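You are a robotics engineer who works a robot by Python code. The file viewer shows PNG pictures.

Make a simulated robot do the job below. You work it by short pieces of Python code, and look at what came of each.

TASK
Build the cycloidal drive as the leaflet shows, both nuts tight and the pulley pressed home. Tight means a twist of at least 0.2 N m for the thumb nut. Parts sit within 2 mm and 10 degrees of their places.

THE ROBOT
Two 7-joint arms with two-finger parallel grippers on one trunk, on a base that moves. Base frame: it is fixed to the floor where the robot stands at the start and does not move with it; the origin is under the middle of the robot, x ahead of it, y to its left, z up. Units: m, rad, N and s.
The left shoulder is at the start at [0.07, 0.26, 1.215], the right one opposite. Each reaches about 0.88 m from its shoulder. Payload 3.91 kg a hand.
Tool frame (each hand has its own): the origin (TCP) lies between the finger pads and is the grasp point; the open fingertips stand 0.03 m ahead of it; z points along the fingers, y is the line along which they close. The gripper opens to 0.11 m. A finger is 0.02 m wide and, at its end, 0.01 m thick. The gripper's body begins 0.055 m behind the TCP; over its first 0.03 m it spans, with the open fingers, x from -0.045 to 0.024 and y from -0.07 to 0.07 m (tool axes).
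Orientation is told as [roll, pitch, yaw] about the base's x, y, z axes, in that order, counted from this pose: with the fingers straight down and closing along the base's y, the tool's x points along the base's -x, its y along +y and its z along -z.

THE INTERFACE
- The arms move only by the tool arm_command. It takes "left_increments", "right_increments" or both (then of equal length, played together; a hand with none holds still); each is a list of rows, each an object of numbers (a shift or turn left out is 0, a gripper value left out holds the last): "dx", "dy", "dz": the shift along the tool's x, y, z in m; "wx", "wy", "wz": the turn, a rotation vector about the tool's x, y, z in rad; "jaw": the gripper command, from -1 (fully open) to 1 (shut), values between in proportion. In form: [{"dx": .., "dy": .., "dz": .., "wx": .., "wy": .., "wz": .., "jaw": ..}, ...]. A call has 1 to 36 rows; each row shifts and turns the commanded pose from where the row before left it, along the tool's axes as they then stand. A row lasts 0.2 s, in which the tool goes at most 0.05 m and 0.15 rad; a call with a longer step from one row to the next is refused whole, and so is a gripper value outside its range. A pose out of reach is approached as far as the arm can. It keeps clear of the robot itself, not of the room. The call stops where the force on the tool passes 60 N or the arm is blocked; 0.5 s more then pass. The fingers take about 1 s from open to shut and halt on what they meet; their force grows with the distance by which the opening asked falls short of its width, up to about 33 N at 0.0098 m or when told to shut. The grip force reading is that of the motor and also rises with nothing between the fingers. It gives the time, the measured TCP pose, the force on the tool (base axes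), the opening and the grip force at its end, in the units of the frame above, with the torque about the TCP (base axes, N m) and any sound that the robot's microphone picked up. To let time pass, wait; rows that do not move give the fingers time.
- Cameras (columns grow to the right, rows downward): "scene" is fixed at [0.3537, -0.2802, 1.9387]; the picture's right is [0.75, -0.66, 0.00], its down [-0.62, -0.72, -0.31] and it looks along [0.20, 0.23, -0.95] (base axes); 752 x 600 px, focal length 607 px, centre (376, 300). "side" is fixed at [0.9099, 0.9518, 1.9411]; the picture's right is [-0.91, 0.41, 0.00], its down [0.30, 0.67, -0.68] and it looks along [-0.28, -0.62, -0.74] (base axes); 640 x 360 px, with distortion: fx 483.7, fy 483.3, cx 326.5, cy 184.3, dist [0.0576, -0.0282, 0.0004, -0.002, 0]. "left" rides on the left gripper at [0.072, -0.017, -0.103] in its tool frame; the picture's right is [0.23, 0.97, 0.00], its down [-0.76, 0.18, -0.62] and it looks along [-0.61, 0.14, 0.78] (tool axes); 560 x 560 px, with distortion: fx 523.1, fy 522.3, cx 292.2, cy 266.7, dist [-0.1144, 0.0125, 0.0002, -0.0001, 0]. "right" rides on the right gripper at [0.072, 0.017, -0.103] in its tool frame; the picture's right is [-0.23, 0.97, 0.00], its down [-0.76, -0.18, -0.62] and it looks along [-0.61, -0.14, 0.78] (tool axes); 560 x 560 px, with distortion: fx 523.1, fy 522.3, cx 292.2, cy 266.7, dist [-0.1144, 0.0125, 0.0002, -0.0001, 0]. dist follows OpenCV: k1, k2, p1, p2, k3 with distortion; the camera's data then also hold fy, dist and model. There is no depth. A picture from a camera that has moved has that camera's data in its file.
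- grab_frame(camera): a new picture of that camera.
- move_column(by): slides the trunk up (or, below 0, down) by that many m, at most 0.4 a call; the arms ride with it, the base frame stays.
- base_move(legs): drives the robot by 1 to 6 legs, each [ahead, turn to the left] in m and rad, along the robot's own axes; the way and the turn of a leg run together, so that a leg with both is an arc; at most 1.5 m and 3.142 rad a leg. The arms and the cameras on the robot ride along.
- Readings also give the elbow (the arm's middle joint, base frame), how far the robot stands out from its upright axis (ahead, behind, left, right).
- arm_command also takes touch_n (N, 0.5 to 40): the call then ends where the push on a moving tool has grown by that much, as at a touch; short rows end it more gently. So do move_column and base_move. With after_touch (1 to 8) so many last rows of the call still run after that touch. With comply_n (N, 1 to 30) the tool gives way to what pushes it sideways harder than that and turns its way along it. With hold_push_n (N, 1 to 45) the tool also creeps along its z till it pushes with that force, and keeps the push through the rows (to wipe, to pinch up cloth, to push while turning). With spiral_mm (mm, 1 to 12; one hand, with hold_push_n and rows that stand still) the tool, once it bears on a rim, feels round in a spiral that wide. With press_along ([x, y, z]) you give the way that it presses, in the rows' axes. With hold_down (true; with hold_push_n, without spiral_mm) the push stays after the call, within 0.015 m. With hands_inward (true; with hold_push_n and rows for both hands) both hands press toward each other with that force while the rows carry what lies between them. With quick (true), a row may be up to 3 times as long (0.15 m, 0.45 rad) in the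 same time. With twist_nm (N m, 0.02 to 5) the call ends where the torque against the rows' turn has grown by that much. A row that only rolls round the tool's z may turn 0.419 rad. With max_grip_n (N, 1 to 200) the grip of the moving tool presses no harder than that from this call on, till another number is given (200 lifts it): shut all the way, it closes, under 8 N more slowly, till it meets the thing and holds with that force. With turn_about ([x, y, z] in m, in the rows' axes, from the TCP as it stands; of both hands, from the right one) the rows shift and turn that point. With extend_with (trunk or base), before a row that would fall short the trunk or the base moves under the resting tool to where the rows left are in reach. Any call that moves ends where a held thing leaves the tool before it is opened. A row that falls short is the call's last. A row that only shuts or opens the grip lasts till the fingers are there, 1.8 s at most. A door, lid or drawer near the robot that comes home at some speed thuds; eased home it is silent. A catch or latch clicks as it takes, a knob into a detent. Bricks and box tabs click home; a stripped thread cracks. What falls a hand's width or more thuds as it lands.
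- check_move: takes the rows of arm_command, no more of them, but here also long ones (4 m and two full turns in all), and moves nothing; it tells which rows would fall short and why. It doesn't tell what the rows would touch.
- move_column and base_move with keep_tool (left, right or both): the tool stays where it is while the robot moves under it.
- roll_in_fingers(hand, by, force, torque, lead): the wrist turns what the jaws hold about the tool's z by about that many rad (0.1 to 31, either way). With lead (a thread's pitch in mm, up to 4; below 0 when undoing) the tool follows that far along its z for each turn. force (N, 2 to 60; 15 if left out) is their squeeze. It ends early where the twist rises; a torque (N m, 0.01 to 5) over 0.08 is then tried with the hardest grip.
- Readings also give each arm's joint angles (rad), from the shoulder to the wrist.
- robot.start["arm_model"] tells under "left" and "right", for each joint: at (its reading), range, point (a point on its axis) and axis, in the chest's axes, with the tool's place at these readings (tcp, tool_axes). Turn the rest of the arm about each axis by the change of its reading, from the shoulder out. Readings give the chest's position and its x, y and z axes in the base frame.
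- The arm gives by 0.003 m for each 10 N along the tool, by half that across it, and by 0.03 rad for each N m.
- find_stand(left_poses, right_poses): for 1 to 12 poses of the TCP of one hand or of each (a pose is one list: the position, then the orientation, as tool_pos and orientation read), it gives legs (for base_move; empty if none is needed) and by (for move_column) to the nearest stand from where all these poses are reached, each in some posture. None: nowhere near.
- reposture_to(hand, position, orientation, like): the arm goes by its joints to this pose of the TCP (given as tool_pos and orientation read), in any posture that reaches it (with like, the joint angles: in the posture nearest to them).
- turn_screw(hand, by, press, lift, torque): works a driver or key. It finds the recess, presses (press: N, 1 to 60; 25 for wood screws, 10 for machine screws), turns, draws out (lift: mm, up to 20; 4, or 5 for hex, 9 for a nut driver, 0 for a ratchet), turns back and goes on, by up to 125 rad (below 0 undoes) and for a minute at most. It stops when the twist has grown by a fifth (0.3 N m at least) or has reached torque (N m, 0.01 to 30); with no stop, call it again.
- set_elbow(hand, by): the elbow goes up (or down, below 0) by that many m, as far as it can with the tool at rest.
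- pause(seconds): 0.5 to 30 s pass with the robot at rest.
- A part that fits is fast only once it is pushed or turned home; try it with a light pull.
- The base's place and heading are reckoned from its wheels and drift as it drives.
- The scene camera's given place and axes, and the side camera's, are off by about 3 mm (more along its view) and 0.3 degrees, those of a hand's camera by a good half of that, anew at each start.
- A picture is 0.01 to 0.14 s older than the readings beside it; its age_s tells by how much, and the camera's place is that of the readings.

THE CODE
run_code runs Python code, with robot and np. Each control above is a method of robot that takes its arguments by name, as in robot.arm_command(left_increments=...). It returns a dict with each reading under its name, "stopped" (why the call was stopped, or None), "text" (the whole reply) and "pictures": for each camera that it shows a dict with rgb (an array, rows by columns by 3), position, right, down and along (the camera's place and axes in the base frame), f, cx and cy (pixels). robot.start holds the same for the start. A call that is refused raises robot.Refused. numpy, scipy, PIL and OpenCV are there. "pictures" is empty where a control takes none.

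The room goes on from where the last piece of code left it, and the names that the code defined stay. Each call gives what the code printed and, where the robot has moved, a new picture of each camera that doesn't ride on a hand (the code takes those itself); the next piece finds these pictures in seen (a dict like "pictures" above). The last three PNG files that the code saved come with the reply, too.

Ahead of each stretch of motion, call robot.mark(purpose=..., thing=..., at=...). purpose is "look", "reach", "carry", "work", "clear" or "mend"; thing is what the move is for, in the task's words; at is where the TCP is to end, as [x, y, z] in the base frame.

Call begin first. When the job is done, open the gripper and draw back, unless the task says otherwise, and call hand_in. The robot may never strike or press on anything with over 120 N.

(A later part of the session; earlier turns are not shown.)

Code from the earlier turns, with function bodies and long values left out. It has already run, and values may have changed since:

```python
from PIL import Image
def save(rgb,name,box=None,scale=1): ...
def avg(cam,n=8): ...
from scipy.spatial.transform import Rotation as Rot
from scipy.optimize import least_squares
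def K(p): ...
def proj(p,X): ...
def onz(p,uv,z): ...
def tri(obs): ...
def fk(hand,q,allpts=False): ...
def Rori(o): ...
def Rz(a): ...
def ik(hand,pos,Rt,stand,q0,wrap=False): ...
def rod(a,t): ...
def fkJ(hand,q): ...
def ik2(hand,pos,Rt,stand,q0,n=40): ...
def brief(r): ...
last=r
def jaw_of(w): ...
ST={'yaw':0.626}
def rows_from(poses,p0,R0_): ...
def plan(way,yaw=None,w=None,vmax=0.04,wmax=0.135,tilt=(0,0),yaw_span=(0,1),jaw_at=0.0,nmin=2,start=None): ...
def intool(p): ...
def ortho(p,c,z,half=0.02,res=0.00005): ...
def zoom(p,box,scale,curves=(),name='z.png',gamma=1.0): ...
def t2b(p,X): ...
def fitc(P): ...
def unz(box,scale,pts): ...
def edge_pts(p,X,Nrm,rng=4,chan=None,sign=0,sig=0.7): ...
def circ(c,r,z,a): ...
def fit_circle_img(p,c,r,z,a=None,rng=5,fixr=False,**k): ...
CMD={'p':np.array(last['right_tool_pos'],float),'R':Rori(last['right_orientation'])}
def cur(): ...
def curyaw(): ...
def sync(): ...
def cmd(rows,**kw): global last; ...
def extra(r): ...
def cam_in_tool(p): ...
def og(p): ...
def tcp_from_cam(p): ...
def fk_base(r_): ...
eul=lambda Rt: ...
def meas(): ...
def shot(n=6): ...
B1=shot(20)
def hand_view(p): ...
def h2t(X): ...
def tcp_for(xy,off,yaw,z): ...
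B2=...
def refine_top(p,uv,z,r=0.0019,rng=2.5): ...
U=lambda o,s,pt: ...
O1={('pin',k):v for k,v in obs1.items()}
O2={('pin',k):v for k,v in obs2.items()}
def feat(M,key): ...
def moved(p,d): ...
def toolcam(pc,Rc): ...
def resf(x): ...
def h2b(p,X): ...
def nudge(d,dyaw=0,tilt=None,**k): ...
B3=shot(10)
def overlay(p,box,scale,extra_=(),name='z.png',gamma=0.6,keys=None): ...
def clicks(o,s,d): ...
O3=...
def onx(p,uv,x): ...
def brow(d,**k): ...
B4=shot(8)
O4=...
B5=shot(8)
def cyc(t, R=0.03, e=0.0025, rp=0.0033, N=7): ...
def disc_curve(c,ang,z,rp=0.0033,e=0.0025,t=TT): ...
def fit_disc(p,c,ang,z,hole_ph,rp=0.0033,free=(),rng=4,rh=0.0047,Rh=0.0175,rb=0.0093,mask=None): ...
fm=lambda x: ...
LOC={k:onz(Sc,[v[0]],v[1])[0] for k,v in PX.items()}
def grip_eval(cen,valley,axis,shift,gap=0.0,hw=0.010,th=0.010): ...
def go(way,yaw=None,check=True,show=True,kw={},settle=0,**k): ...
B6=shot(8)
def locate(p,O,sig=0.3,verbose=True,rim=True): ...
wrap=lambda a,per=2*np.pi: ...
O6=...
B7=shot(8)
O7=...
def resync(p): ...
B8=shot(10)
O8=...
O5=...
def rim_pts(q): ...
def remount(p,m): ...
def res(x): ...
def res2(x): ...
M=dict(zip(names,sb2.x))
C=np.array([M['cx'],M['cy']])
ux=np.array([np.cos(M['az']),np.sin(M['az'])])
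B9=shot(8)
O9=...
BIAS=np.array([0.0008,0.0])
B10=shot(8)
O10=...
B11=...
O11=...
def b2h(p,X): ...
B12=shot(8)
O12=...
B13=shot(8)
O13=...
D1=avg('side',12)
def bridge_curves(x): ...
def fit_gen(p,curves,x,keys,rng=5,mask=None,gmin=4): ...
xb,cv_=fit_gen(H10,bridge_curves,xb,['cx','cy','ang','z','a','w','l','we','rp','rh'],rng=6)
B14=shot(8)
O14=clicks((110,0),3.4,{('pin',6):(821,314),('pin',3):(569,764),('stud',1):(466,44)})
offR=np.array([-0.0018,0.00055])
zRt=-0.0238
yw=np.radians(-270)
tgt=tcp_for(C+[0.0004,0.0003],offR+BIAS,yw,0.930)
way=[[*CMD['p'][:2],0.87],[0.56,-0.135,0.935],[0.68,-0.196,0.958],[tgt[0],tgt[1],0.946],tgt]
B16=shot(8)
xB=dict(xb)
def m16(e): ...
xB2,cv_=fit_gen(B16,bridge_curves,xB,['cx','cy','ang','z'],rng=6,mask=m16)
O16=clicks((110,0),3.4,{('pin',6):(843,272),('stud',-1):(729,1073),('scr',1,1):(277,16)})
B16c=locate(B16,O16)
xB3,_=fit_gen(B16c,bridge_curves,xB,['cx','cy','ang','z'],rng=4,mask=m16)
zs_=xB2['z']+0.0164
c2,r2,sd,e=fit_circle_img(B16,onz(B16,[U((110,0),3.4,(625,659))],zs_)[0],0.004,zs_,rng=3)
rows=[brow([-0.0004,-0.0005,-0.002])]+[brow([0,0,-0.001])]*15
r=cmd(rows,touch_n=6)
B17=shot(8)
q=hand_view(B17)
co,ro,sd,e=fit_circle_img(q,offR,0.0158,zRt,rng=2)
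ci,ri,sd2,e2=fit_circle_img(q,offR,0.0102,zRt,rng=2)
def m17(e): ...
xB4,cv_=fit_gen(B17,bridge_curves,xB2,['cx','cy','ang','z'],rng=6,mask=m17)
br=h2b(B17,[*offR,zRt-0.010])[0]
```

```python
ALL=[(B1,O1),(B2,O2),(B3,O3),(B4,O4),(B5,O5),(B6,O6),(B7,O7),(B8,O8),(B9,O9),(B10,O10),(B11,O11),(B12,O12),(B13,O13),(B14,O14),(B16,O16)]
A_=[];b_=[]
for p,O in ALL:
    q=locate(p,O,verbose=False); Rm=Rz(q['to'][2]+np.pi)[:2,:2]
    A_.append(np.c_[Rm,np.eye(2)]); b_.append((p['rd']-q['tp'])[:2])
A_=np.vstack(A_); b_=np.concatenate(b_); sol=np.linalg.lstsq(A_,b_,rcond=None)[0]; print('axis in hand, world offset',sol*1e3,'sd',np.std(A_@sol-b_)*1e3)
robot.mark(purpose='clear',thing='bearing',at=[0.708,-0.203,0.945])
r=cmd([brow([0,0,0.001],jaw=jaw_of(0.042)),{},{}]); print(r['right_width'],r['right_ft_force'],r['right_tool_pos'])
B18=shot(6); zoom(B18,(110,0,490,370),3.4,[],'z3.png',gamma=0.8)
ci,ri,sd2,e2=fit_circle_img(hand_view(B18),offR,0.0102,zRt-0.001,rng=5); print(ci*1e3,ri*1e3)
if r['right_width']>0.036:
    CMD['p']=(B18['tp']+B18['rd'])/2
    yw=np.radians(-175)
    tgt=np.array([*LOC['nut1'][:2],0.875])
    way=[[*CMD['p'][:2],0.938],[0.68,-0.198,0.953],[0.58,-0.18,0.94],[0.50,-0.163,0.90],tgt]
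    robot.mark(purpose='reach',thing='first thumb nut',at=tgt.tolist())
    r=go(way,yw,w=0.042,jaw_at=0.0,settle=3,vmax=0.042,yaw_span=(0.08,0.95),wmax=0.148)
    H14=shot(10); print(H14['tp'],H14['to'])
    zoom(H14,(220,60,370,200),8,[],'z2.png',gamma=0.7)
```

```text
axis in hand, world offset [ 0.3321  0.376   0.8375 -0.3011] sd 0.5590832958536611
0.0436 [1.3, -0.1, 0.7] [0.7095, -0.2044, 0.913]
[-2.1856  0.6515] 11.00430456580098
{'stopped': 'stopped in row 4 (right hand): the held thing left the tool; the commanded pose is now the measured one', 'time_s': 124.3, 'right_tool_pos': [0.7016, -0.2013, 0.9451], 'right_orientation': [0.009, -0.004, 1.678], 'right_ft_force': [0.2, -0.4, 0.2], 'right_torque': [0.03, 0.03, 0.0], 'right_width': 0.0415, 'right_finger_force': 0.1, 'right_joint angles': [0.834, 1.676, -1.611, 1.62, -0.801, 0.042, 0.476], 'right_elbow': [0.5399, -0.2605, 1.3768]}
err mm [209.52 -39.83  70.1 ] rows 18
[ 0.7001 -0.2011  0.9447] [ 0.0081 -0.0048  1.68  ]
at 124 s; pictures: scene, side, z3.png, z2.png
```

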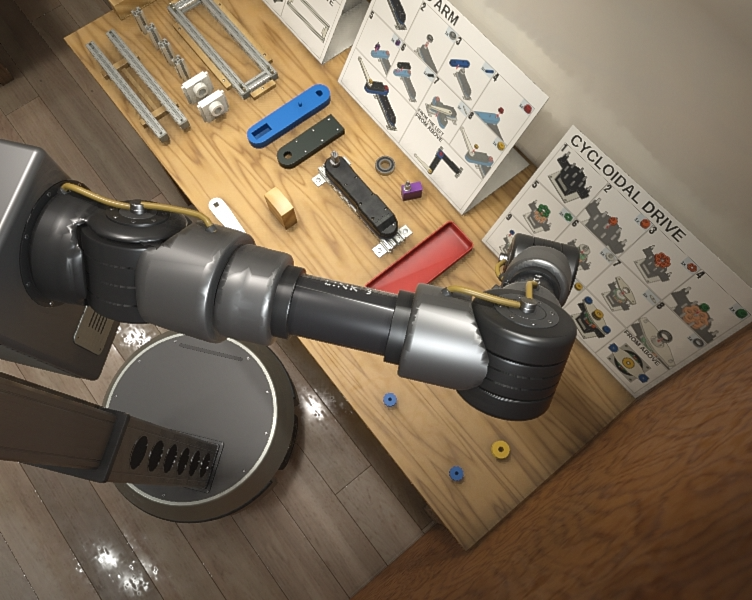

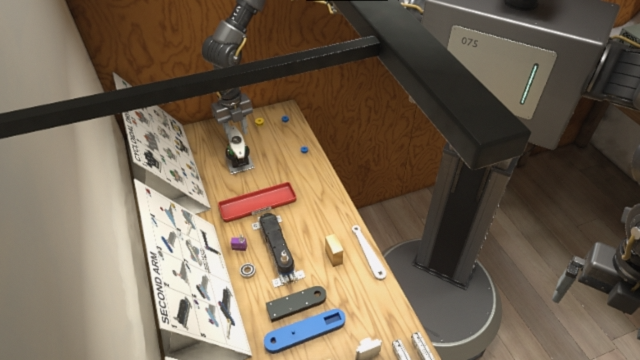

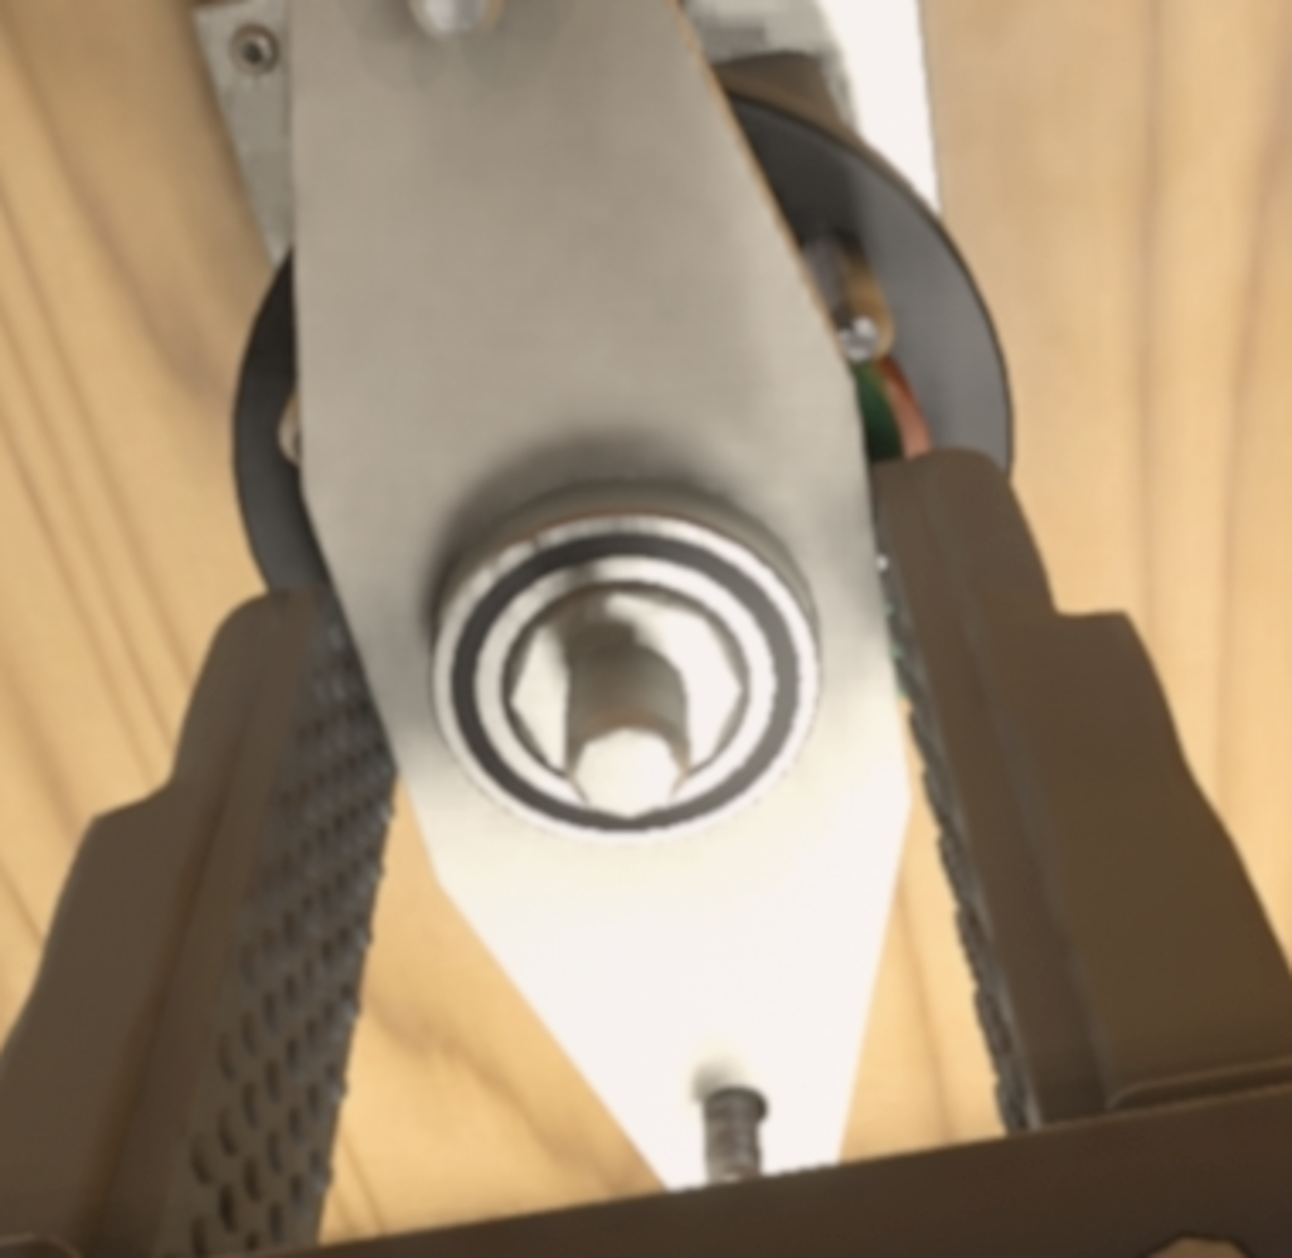

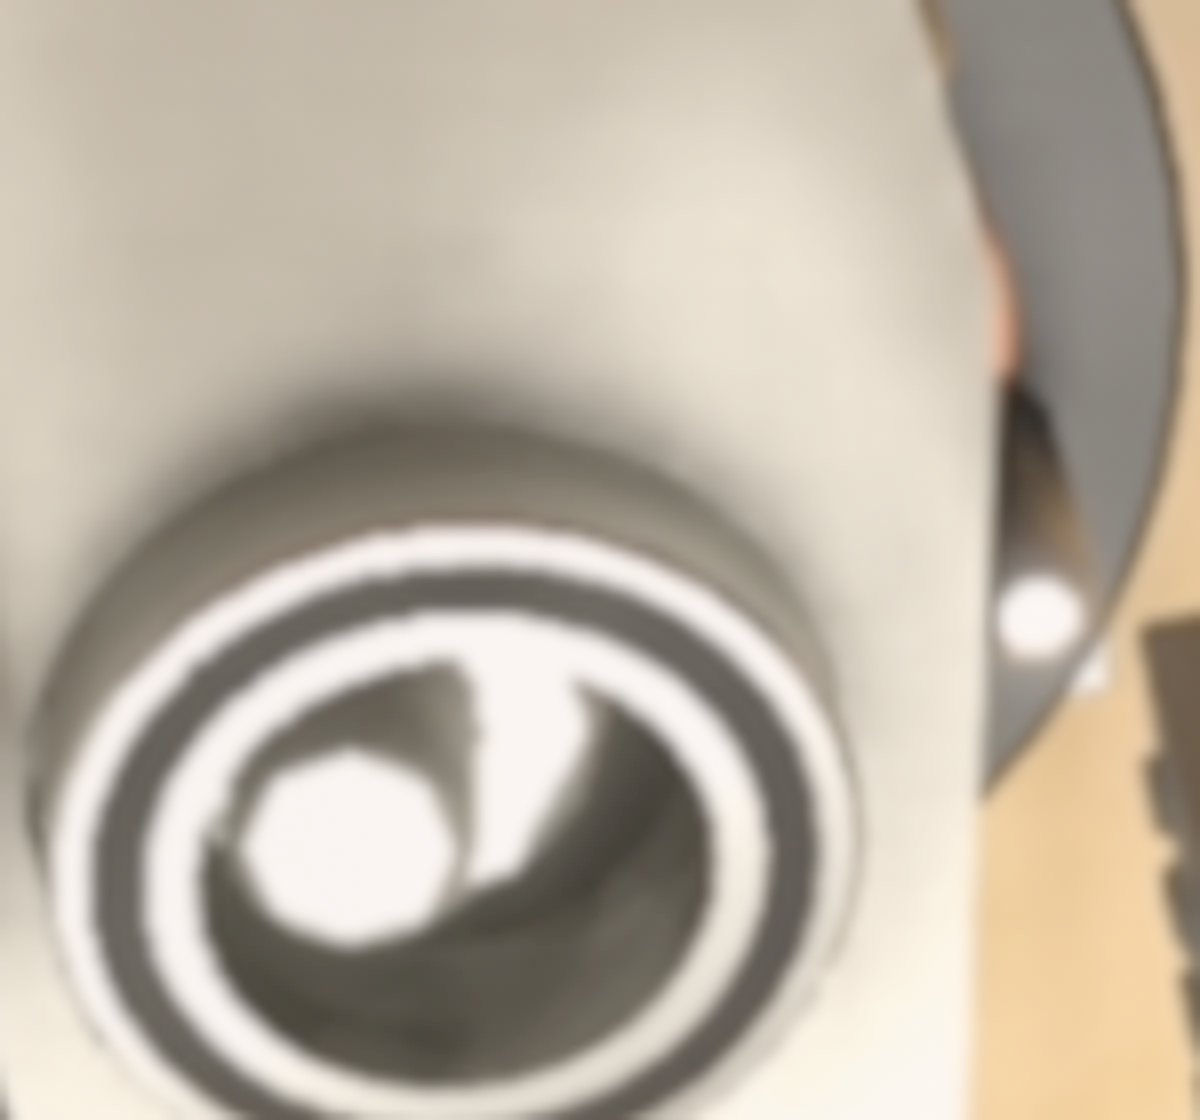

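```python
print(last['text'][-700:])
save(H14['rgb'],'z.png',(0,0,560,400),2.5)
D2=avg('side',12); a1=zoom(D2,(212,120,262,180),14,[],None); a2=zoom(D1,(212,120,262,180),14,[],None)
Image.fromarray(np.hstack([a1,a2])).save('z2.png')
```

```text
3, 0.9451]
right_orientation: [0.009, -0.004, 1.678]
right_ft_force: [0.2, -0.4, 0.2]
right_torque: [0.03, 0.03, 0.0]
right_width: 0.0415
right_finger_force: 0.1
right_joint angles: [0.834, 1.676, -1.611, 1.62, -0.801, 0.042, 0.476]
right_elbow: [0.5399, -0.2605, 1.3768]
right joints allow a turn about the tool's z of: [2.443, -3.491]
trunk travel left (down, up): [-0.88, 0.06]
robot x, y, heading: [0.118, 0.2232, 0.633]
stands out: [0.604, 0.284, 0.532, 0.767]
chest position: [0.1179, 0.2207, 1.3705]
chest axes: [[0.8102, 0.5861, -0.0013], [-0.5861, 0.8102, 0.001], [0.0016, -0.0001, 1.0]]
stopped in row 4 (right hand): the held thing left the tool; the commanded pose is now the measured one
at 124 s; pictures: z.png, z2.png
```

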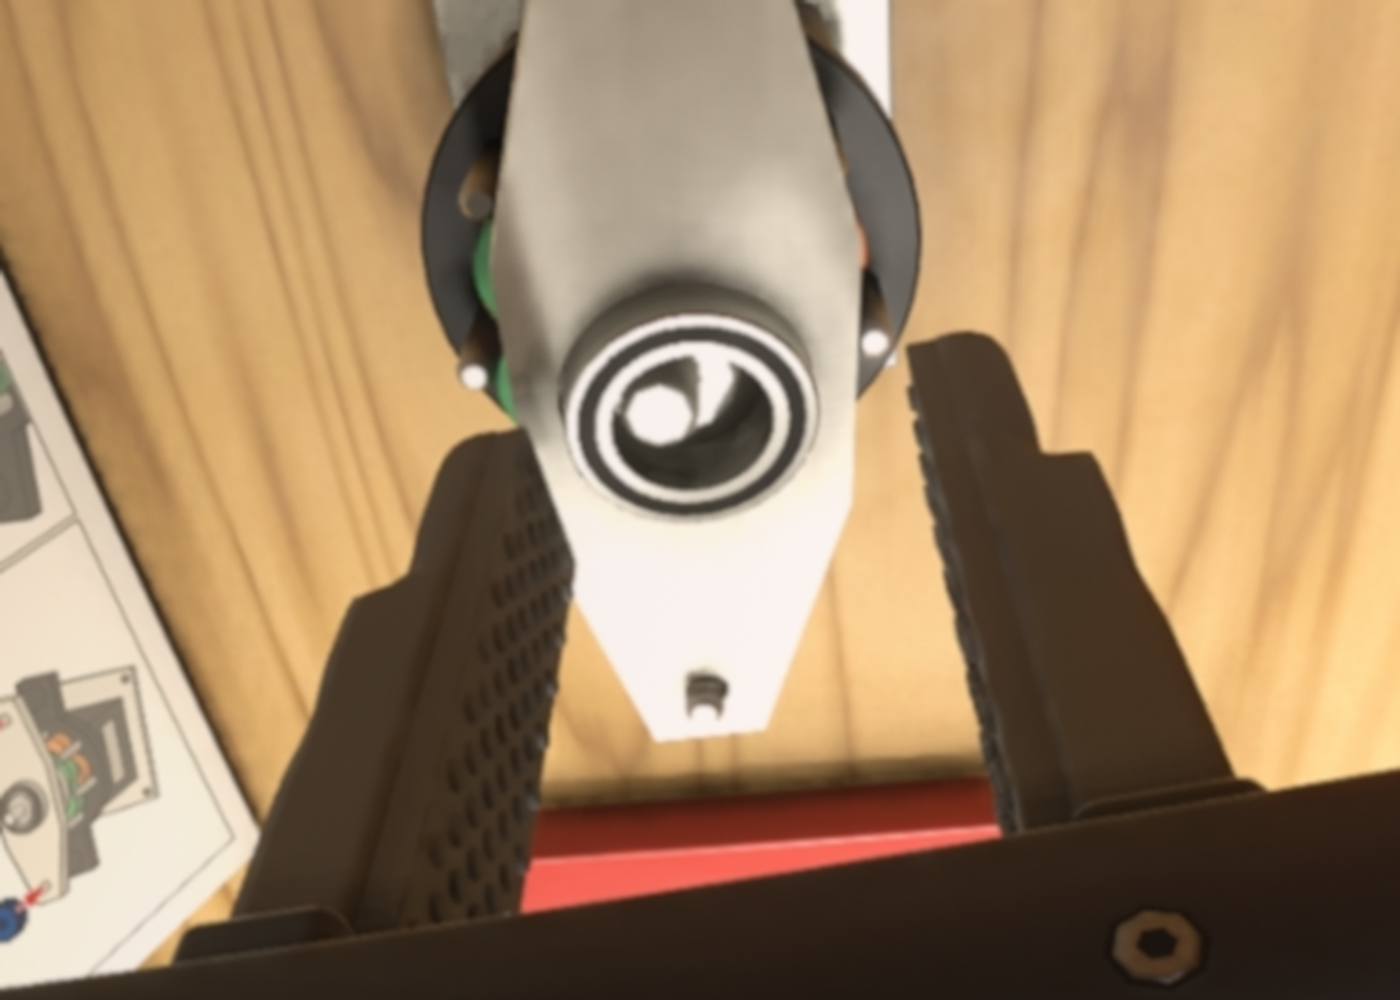

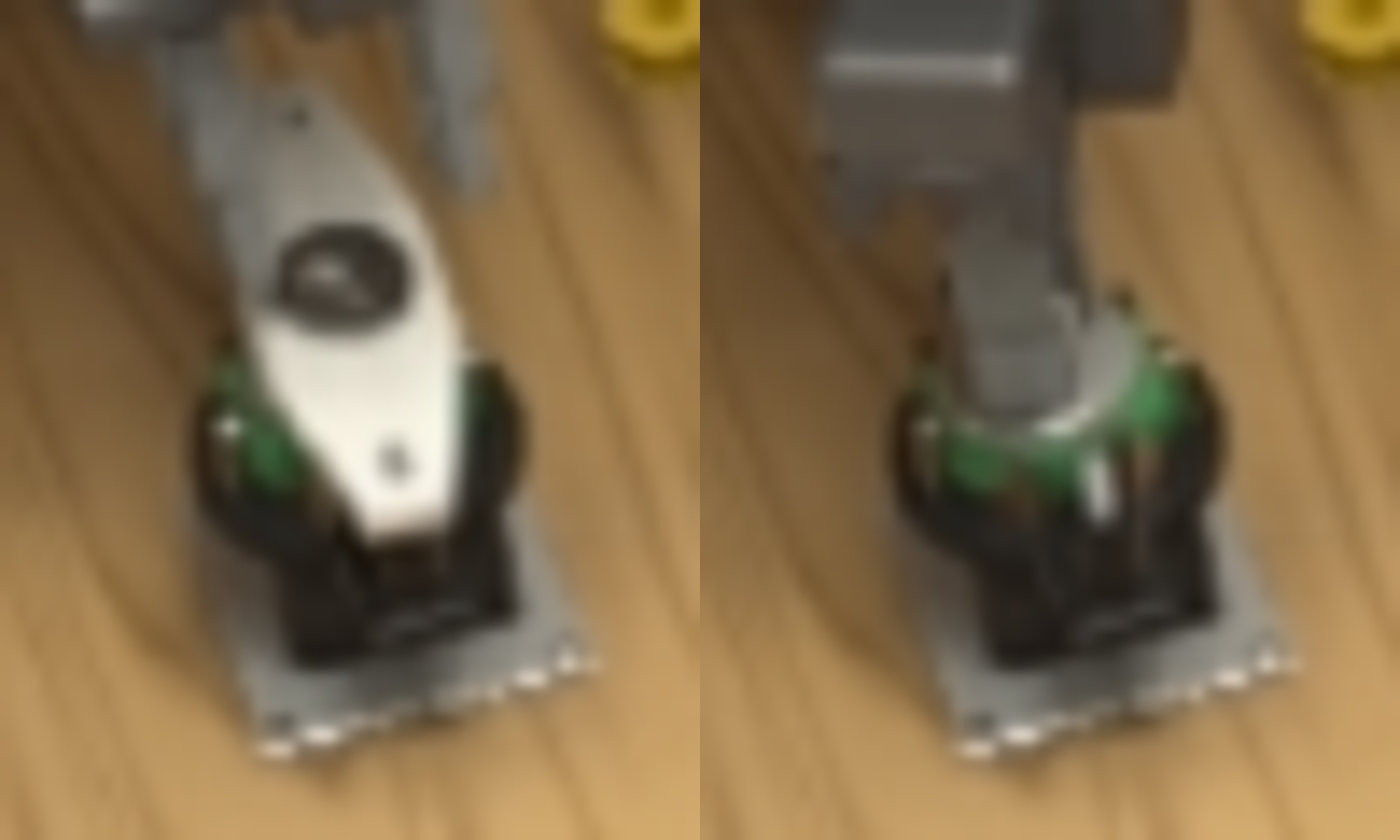

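```python
H14=shot(14)
O19={('pin',2):U((0,0),2.5,(474,376)),('pin',5):U((0,0),2.5,(874,342)),('pin',1):U((0,0),2.5,(478,204)),('stud',-1):U((0,0),2.5,(705,713))}
B19c=locate(H14,O19)
xflat=dict(xB); xflat.update(cx=0,cy=0,ang=0,z=0)
BL,BN=bridge_curves(xflat); keep=np.linalg.norm(BL[:,:2],axis=1)>0.017; BL,BN=BL[keep],BN[keep]
aa=np.arange(0,6.28,.12)
for r_ in (0.0157,0.0102):
    X,N=circ((0,0),r_,0.005,aa); BL=np.vstack([BL,X]); BN=np.vstack([BN,N])
def br6(x):
    Rm=Rz(x['ang'])@Rot.from_euler('xy',[x['rx'],x['ry']]).as_matrix(); L=BL.copy(); L[:,2]*=x['hb']/0.005
    return L@Rm.T+[x['cx'],x['cy'],x['z']],BN@Rm.T
def b6pt(x,P):
    Rm=Rz(x['ang'])@Rot.from_euler('xy',[x['rx'],x['ry']]).as_matrix(); return np.array(P,float).reshape(-1,3)@Rm.T+[x['cx'],x['cy'],x['z']]
cl={(-.066,.009,0):(655,741),(-.066,-.009,0):(765,729),(-.02,-.022,0):(852,505),(.02,-.022,0):(859,235),(.02,.022,0):(494,272),(0,0,.005):(691,418)}
k6=['cx','cy','z','ang','rx','ry']; x6=dict(cx=C[0]-.004,cy=C[1],z=0.9,ang=M['az'],rx=0.,ry=-0.1,hb=0.005)
s=least_squares(lambda v:(proj(B19c,b6pt({**x6,**dict(zip(k6,v))},list(cl)))-[U((0,0),2.5,u) for u in cl.values()]).ravel(),[x6[k] for k in k6],x_scale=[1e-3]*3+[.02]*3); x6.update(zip(k6,s.x)); print(np.round(s.fun,1))
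x6,cv_=fit_gen(B19c,br6,x6,k6+['hb'],rng=3,mask=lambda e:~((e[:,0]<235)&(e[:,1]>168)&(e[:,1]<242)&(e[:,0]<222+(e[:,1]-170)*.25)))
print(fm(x6),np.degrees([x6['rx'],x6['ry']]))
print('holes top/bottom',(b6pt(x6,[[-.055,0,0],[-.055,0,-.0085],[.055,0,0],[.055,0,-.0085],[0,0,-.005]])-np.c_[[C-.055*ux]*2+[C+.055*ux]*2+[C],np.zeros(5)])*1e3)
c2,r2,sd,e=fit_circle_img(B19c,onz(B19c,[U((0,0),2.5,(658,415))],0.9025)[0],0.004,0.9025,rng=2); print('stub',(c2-C)*1e3,r2*1e3)
zoom(H14,(150,0,400,320),4,[cv_,e],'z.png')
```

```text
d [-0.8265 -0.2167  0.9156 -0.2018 -0.0202 -0.8952] res [ 0.   0.3  0.  -0.1  0.3 -0.  -0.1  0.2] rim 75 
tcp [ 699.2443 -201.3366  945.6288] [ 0.0081 -0.0046  1.6791] cmd [ 700.0708 -201.1199  944.7132] [ 0.0081 -0.0048  1.68  ]
[ 0.4  0.4 -0.   0.4 -0.3 -1.6  0.5  1.4 -0.5 -0.3 -0.  -0.4]
{'cx': 705.12, 'cy': -199.39, 'z': 896.05, 'ang': -95.13, 'rx': 100.23, 'ry': -122.05, 'hb': 6.15, 'med': 0.13} [ 5.7428 -6.9928]
holes top/bottom [[ -0.0855   1.5459 889.3584]
 [  0.6696   0.4444 880.964 ]
 [ -6.1283   2.7383 902.7503]
 [ -5.3732   1.6368 894.3559]
 [ -2.6627   1.4942 891.1165]]
stub [0.2518 0.7948] 4.052101381576764
at 124 s; pictures: z.png
```

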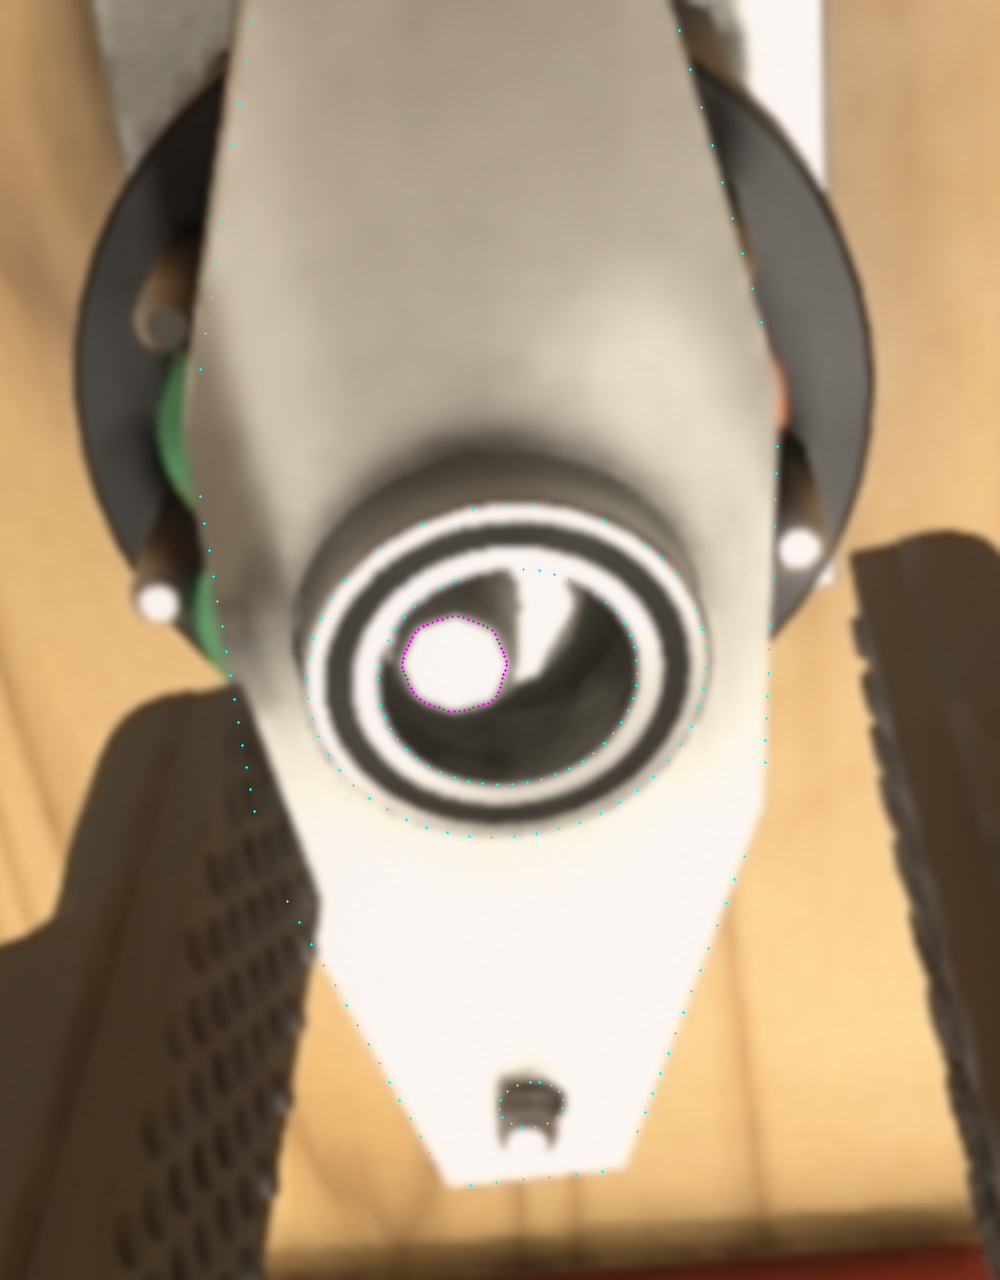

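```python
CMD['p']=B19c['tp'].copy(); CMD['R']=Rori([0.0085,-0.0044,1.679]); ST['yaw']=1.679-2*np.pi
yw=M['az']-np.pi
tgt=tcp_for(C,(-0.008,0.0005),yw,0.9098)
robot.mark(purpose='mend',thing='bridge plate',at=tgt.tolist())
rows,yy=plan([[tgt[0],tgt[1],0.942]],yw,w=0.062,vmax=0.006,wmax=0.06)
r=cmd(rows+[{}]); ST['yaw']=yy; brief(r)
if r['right_width']>0.058:
    r=cmd([brow([0,0,-(0.942-0.9098)/8])]*8,touch_n=4); brief(r)
B20=shot(10); print(B20['tp'],B20['to'])
overlay(B20,(110,0,490,370),3.4,[],gamma=0.8)
```

```text
{'stopped': None, 'time_s': 125.5, 'right_tool_pos': [0.709, -0.2107, 0.941], 'right_orientation': [0.0, 0.005, 1.538], 'right_ft_force': [-0.4, 0.8, 1.0], 'right_torque': [0.01, -0.04, -0.03], 'right_width': 0.0625, 'right_finger_force': 0.1, 'right_joint angles': [0.831, 1.662, -1.614, 1.574, -0.791, 0.054, 0.595], 'right_elbow': [0.544, -0.2602, 1.3748]}
{'stopped': None, 'time_s': 127.5, 'right_tool_pos': [0.7092, -0.2105, 0.9114], 'right_orientation': [0.0, 0.005, 1.538], 'right_ft_force': [-0.5, -0.2, -0.3], 'right_torque': [0.02, -0.01, 0.0], 'right_width': 0.0625, 'right_finger_force': 0.1, 'right_joint angles': [0.785, 1.6, -1.66, 1.51, -0.7, 0.063, 0.6], 'right_elbow': [0.5571, -0.2484, 1.3514]}
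[ 0.7065 -0.2094  0.9103] [0.     0.0035 1.5382]
at 128 s; pictures: scene, side, z.png
```

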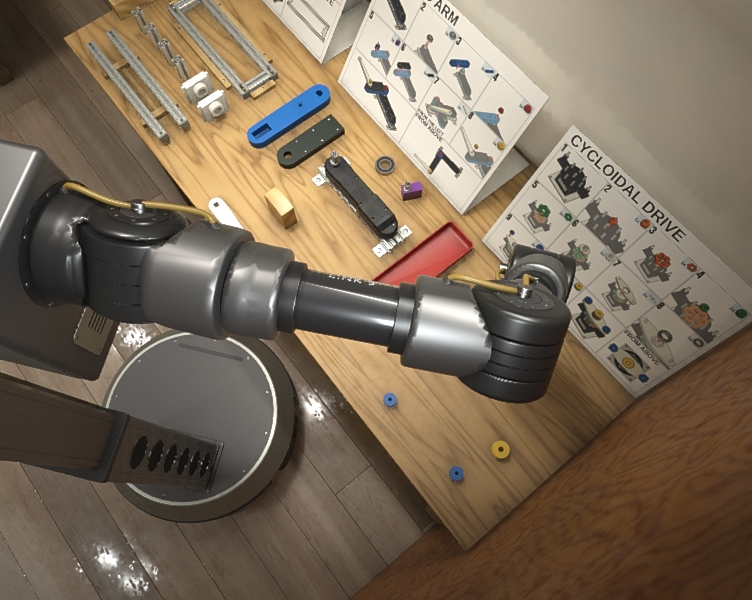

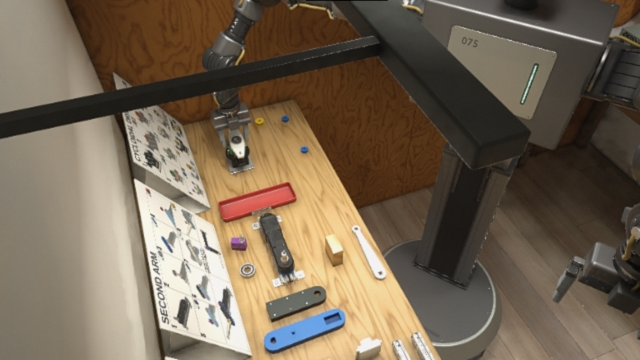

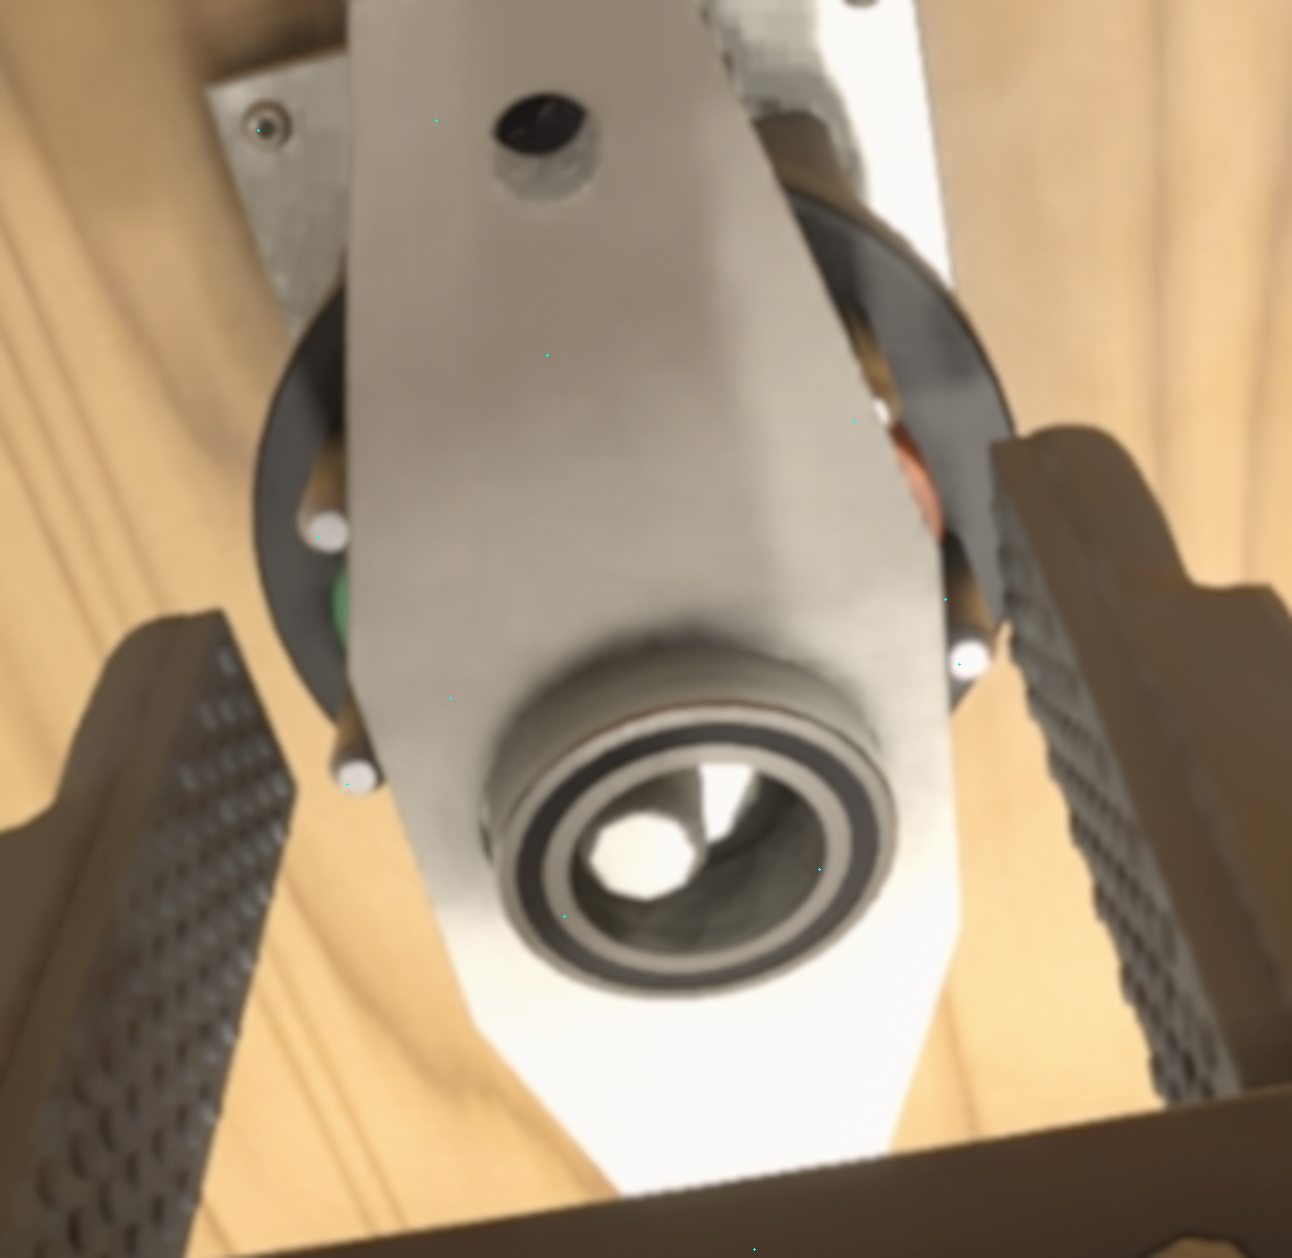

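```python
O20=clicks((110,0),3.4,{('pin',1):(329,531),('pin',2):(357,776),('pin',5):(969,660),('scr',1,1):(267,126)})
B20c=locate(B20,O20)
cl19={(-.066,.009,0):(655,741),(-.066,-.009,0):(765,729),(-.02,-.022,0):(852,505),(.02,-.022,0):(859,235),(.02,.022,0):(494,272)}
cl20={(.055,0,0):(545,147),(.02,.022,0):(349,668),(-.02,.022,0):(477,1024),(-.02,-.022,0):(961,928),(.02,-.022,0):(941,545)}
def f6(v):
    x=dict(x6); x.update(zip(k6,v))
    return np.r_[(proj(B19c,b6pt(x,list(cl19)))-[U((0,0),2.5,u) for u in cl19.values()]).ravel(),(proj(B20c,b6pt(x,list(cl20)))-[U((110,0),3.4,u) for u in cl20.values()]).ravel()]
s=least_squares(f6,[x6[k] for k in k6],x_scale=[1e-3]*3+[.02]*3,loss='soft_l1'); x7=dict(x6); x7.update(zip(k6,s.x)); print(np.round(s.fun,1)); print(fm(x7),np.degrees([x7['rx'],x7['ry']]))
print('holes top/bottom',(b6pt(x7,[[-.055,0,0],[-.055,0,-.0085],[.055,0,0],[.055,0,-.0085],[0,0,-.005],[0,0,.005]])-np.c_[[C-.055*ux]*2+[C+.055*ux]*2+[C]*2,np.zeros(6)])*1e3)
def ring6(x):
    Rm=Rot.from_euler('xy',[x['rx'],x['ry']]).as_matrix(); L=[];N=[]
    for r_ in (0.01435,0.01225,0.0102):
        X,n=circ((0,0),r_,0,aa); L.append(X);N.append(n)
    return np.vstack(L)@Rm.T+[x['cx'],x['cy'],x['z']],np.vstack(N)@Rm.T
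cb_=tri([(B19c,U((0,0),2.5,(691,418))),(B20c,U((110,0),3.4,(697,853)))]); print(cb_)
for q in (B19c,B20c):
    xr,cv_=fit_gen(q,ring6,dict(cx=cb_[0][0],cy=cb_[0][1],z=cb_[0][2],rx=-0.12,ry=-0.1),['cx','cy','z','rx','ry'],rng=2.5); print(fm(xr))
print('bridge normal',b6pt(x7,[0,0,1])-b6pt(x7,[0,0,0]))
print('stub',tri([(B19c,U((0,0),2.5,(658,415))),(B20c,U((110,0),3.4,(642,855)))]))
print('gripper centre',(h2b(B20c,[0,0.0005,-0.015])[0]-[*C,0])*1e3)
zoom(B20,(110,0,490,370),3.4,[proj(B20c,br6(x7)[0][:len(BL)-2*len(aa)]),cv_],gamma=0.8)
```

```text
d [ 0.9799  0.0765  0.3991 -0.4858 -0.4696  0.8129] res [ 0.1  0.1 -0.   0.8 -0.  -0.2 -0.  -0.1] rim 45 
tcp [ 707.4321 -209.3547  910.7411] [-0.0005  0.0039  1.539 ] cmd [ 707.4619 -209.5092  909.8   ] [0.    0.    1.537]
[ 0.4  0.3  0.1  0.7  0.1 -1.1  0.9  1.6 -1.3 -0.7  0.2 -0.5  0.5  0.9 -0.4 -0.5  0.1 -1.2 -1.   0.8]
{'cx': 705.17, 'cy': -200.03, 'z': 896.57, 'ang': -94.88, 'rx': 90.07, 'ry': -118.57, 'hb': 6.15, 'med': 0.13} [ 5.1607 -6.7936]
holes top/bottom [[ -0.2741   0.9457 890.0642]
 [  0.4025  -0.1171 881.6581]
 [ -5.8512   2.0513 903.0765]
 [ -5.1746   0.9884 894.6704]
 [ -2.6646   0.8733 891.6256]
 [ -3.4606   2.1237 901.5151]]
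(array([ 0.7044, -0.1999,  0.9027]), [array([0.4, 0. ]), array([-0.5, -0. ])])
{'cx': 704.57, 'cy': -198.46, 'z': 901.97, 'rx': -135.0, 'ry': -83.5, 'med': 0.01}
{'cx': 704.46, 'cy': -199.28, 'z': 902.68, 'rx': -68.56, 'ry': -87.67, 'med': 0.37}
bridge normal [[-0.0796  0.125   0.989 ]]
stub (array([ 0.7085, -0.201 ,  0.903 ]), [array([0.1, 0. ]), array([-0.1, -0. ])])
gripper centre [ -0.2947  -7.8991 895.7415]
at 128 s; pictures: z.png
```

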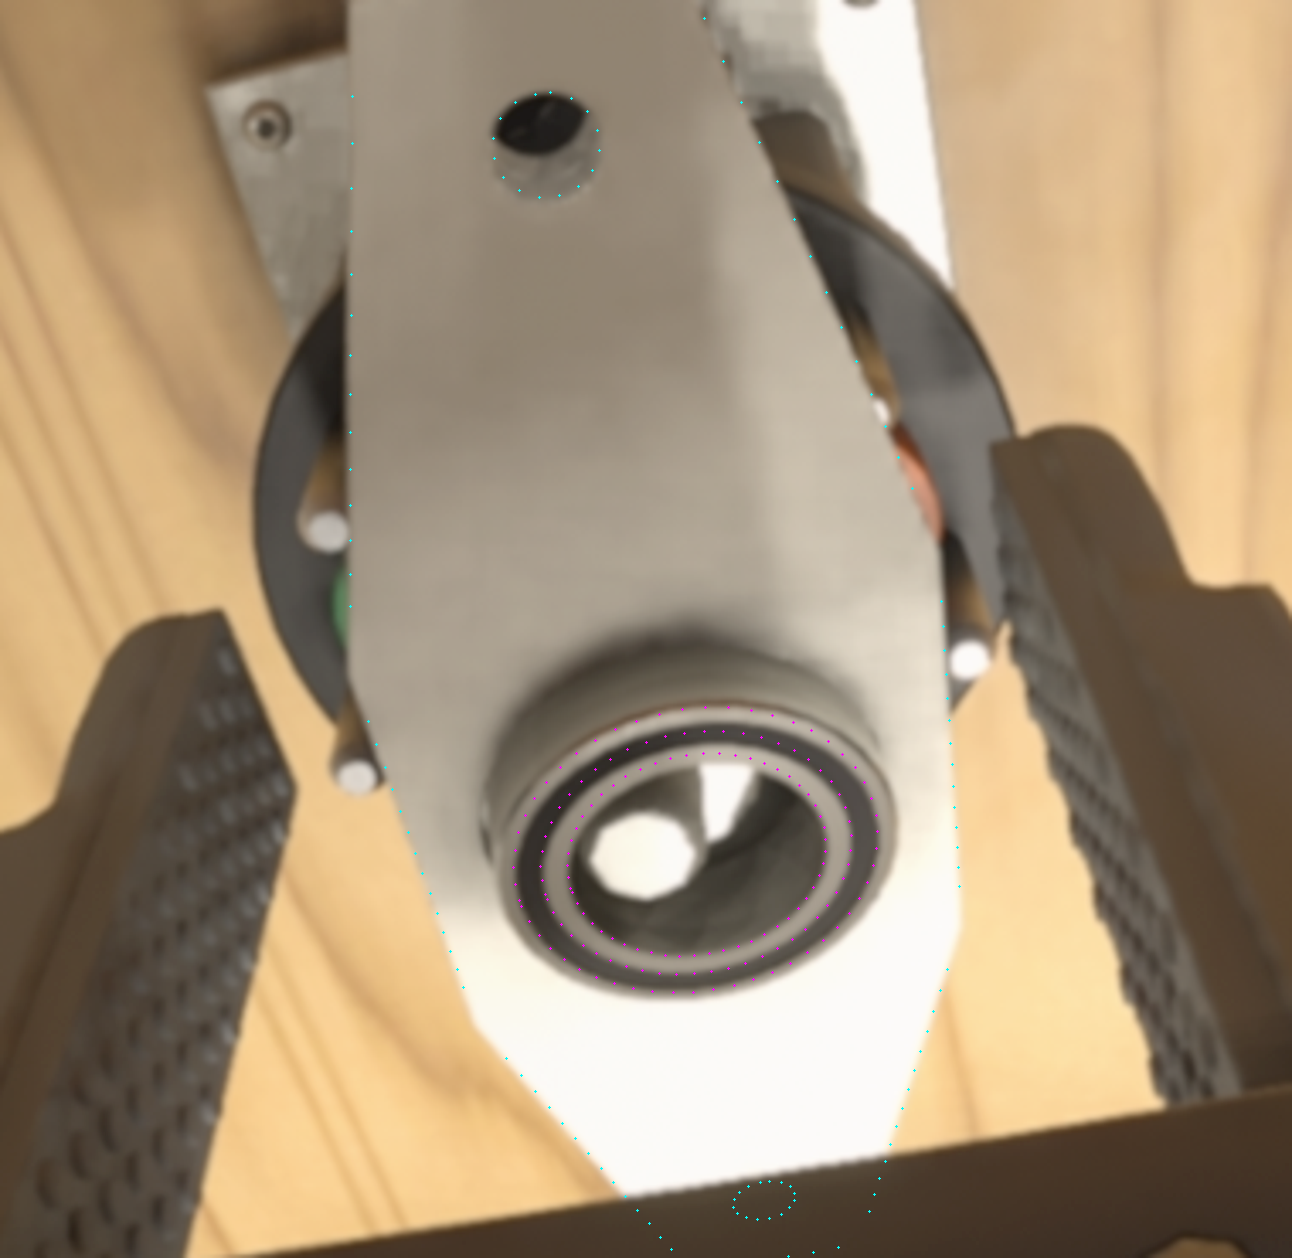

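```python
robot.mark(purpose='mend',thing='bridge plate',at=CMD['p'].tolist())
r=cmd([dict(jaw=1.0)],max_grip_n=7); brief(r); extra(r)
if r['right_finger_force']<3: r=cmd([{}]*4); brief(r); extra(r)
B21=shot(10); print(B21['tp'],B21['to'])
overlay(B21,(110,0,490,370),3.4,[],gamma=0.8)
```

```text
{'stopped': None, 'time_s': 129.5, 'right_tool_pos': [0.7089, -0.2104, 0.9111], 'right_orientation': [-0.002, -0.002, 1.537], 'right_ft_force': [0.1, 0.5, 0.2], 'right_torque': [0.06, 0.01, 0.01], 'right_width': 0.0438, 'right_finger_force': 9.3, 'right_joint angles': [0.782, 1.6, -1.662, 1.51, -0.689, 0.068, 0.599], 'right_elbow': [0.5571, -0.2484, 1.3514]}
["right joints allow a turn about the tool's z of: [2.269, -3.491]"]
[ 0.7069 -0.2096  0.9088] [-0.002  -0.0018  1.5398]
at 130 s; pictures: scene, side, z.png
```

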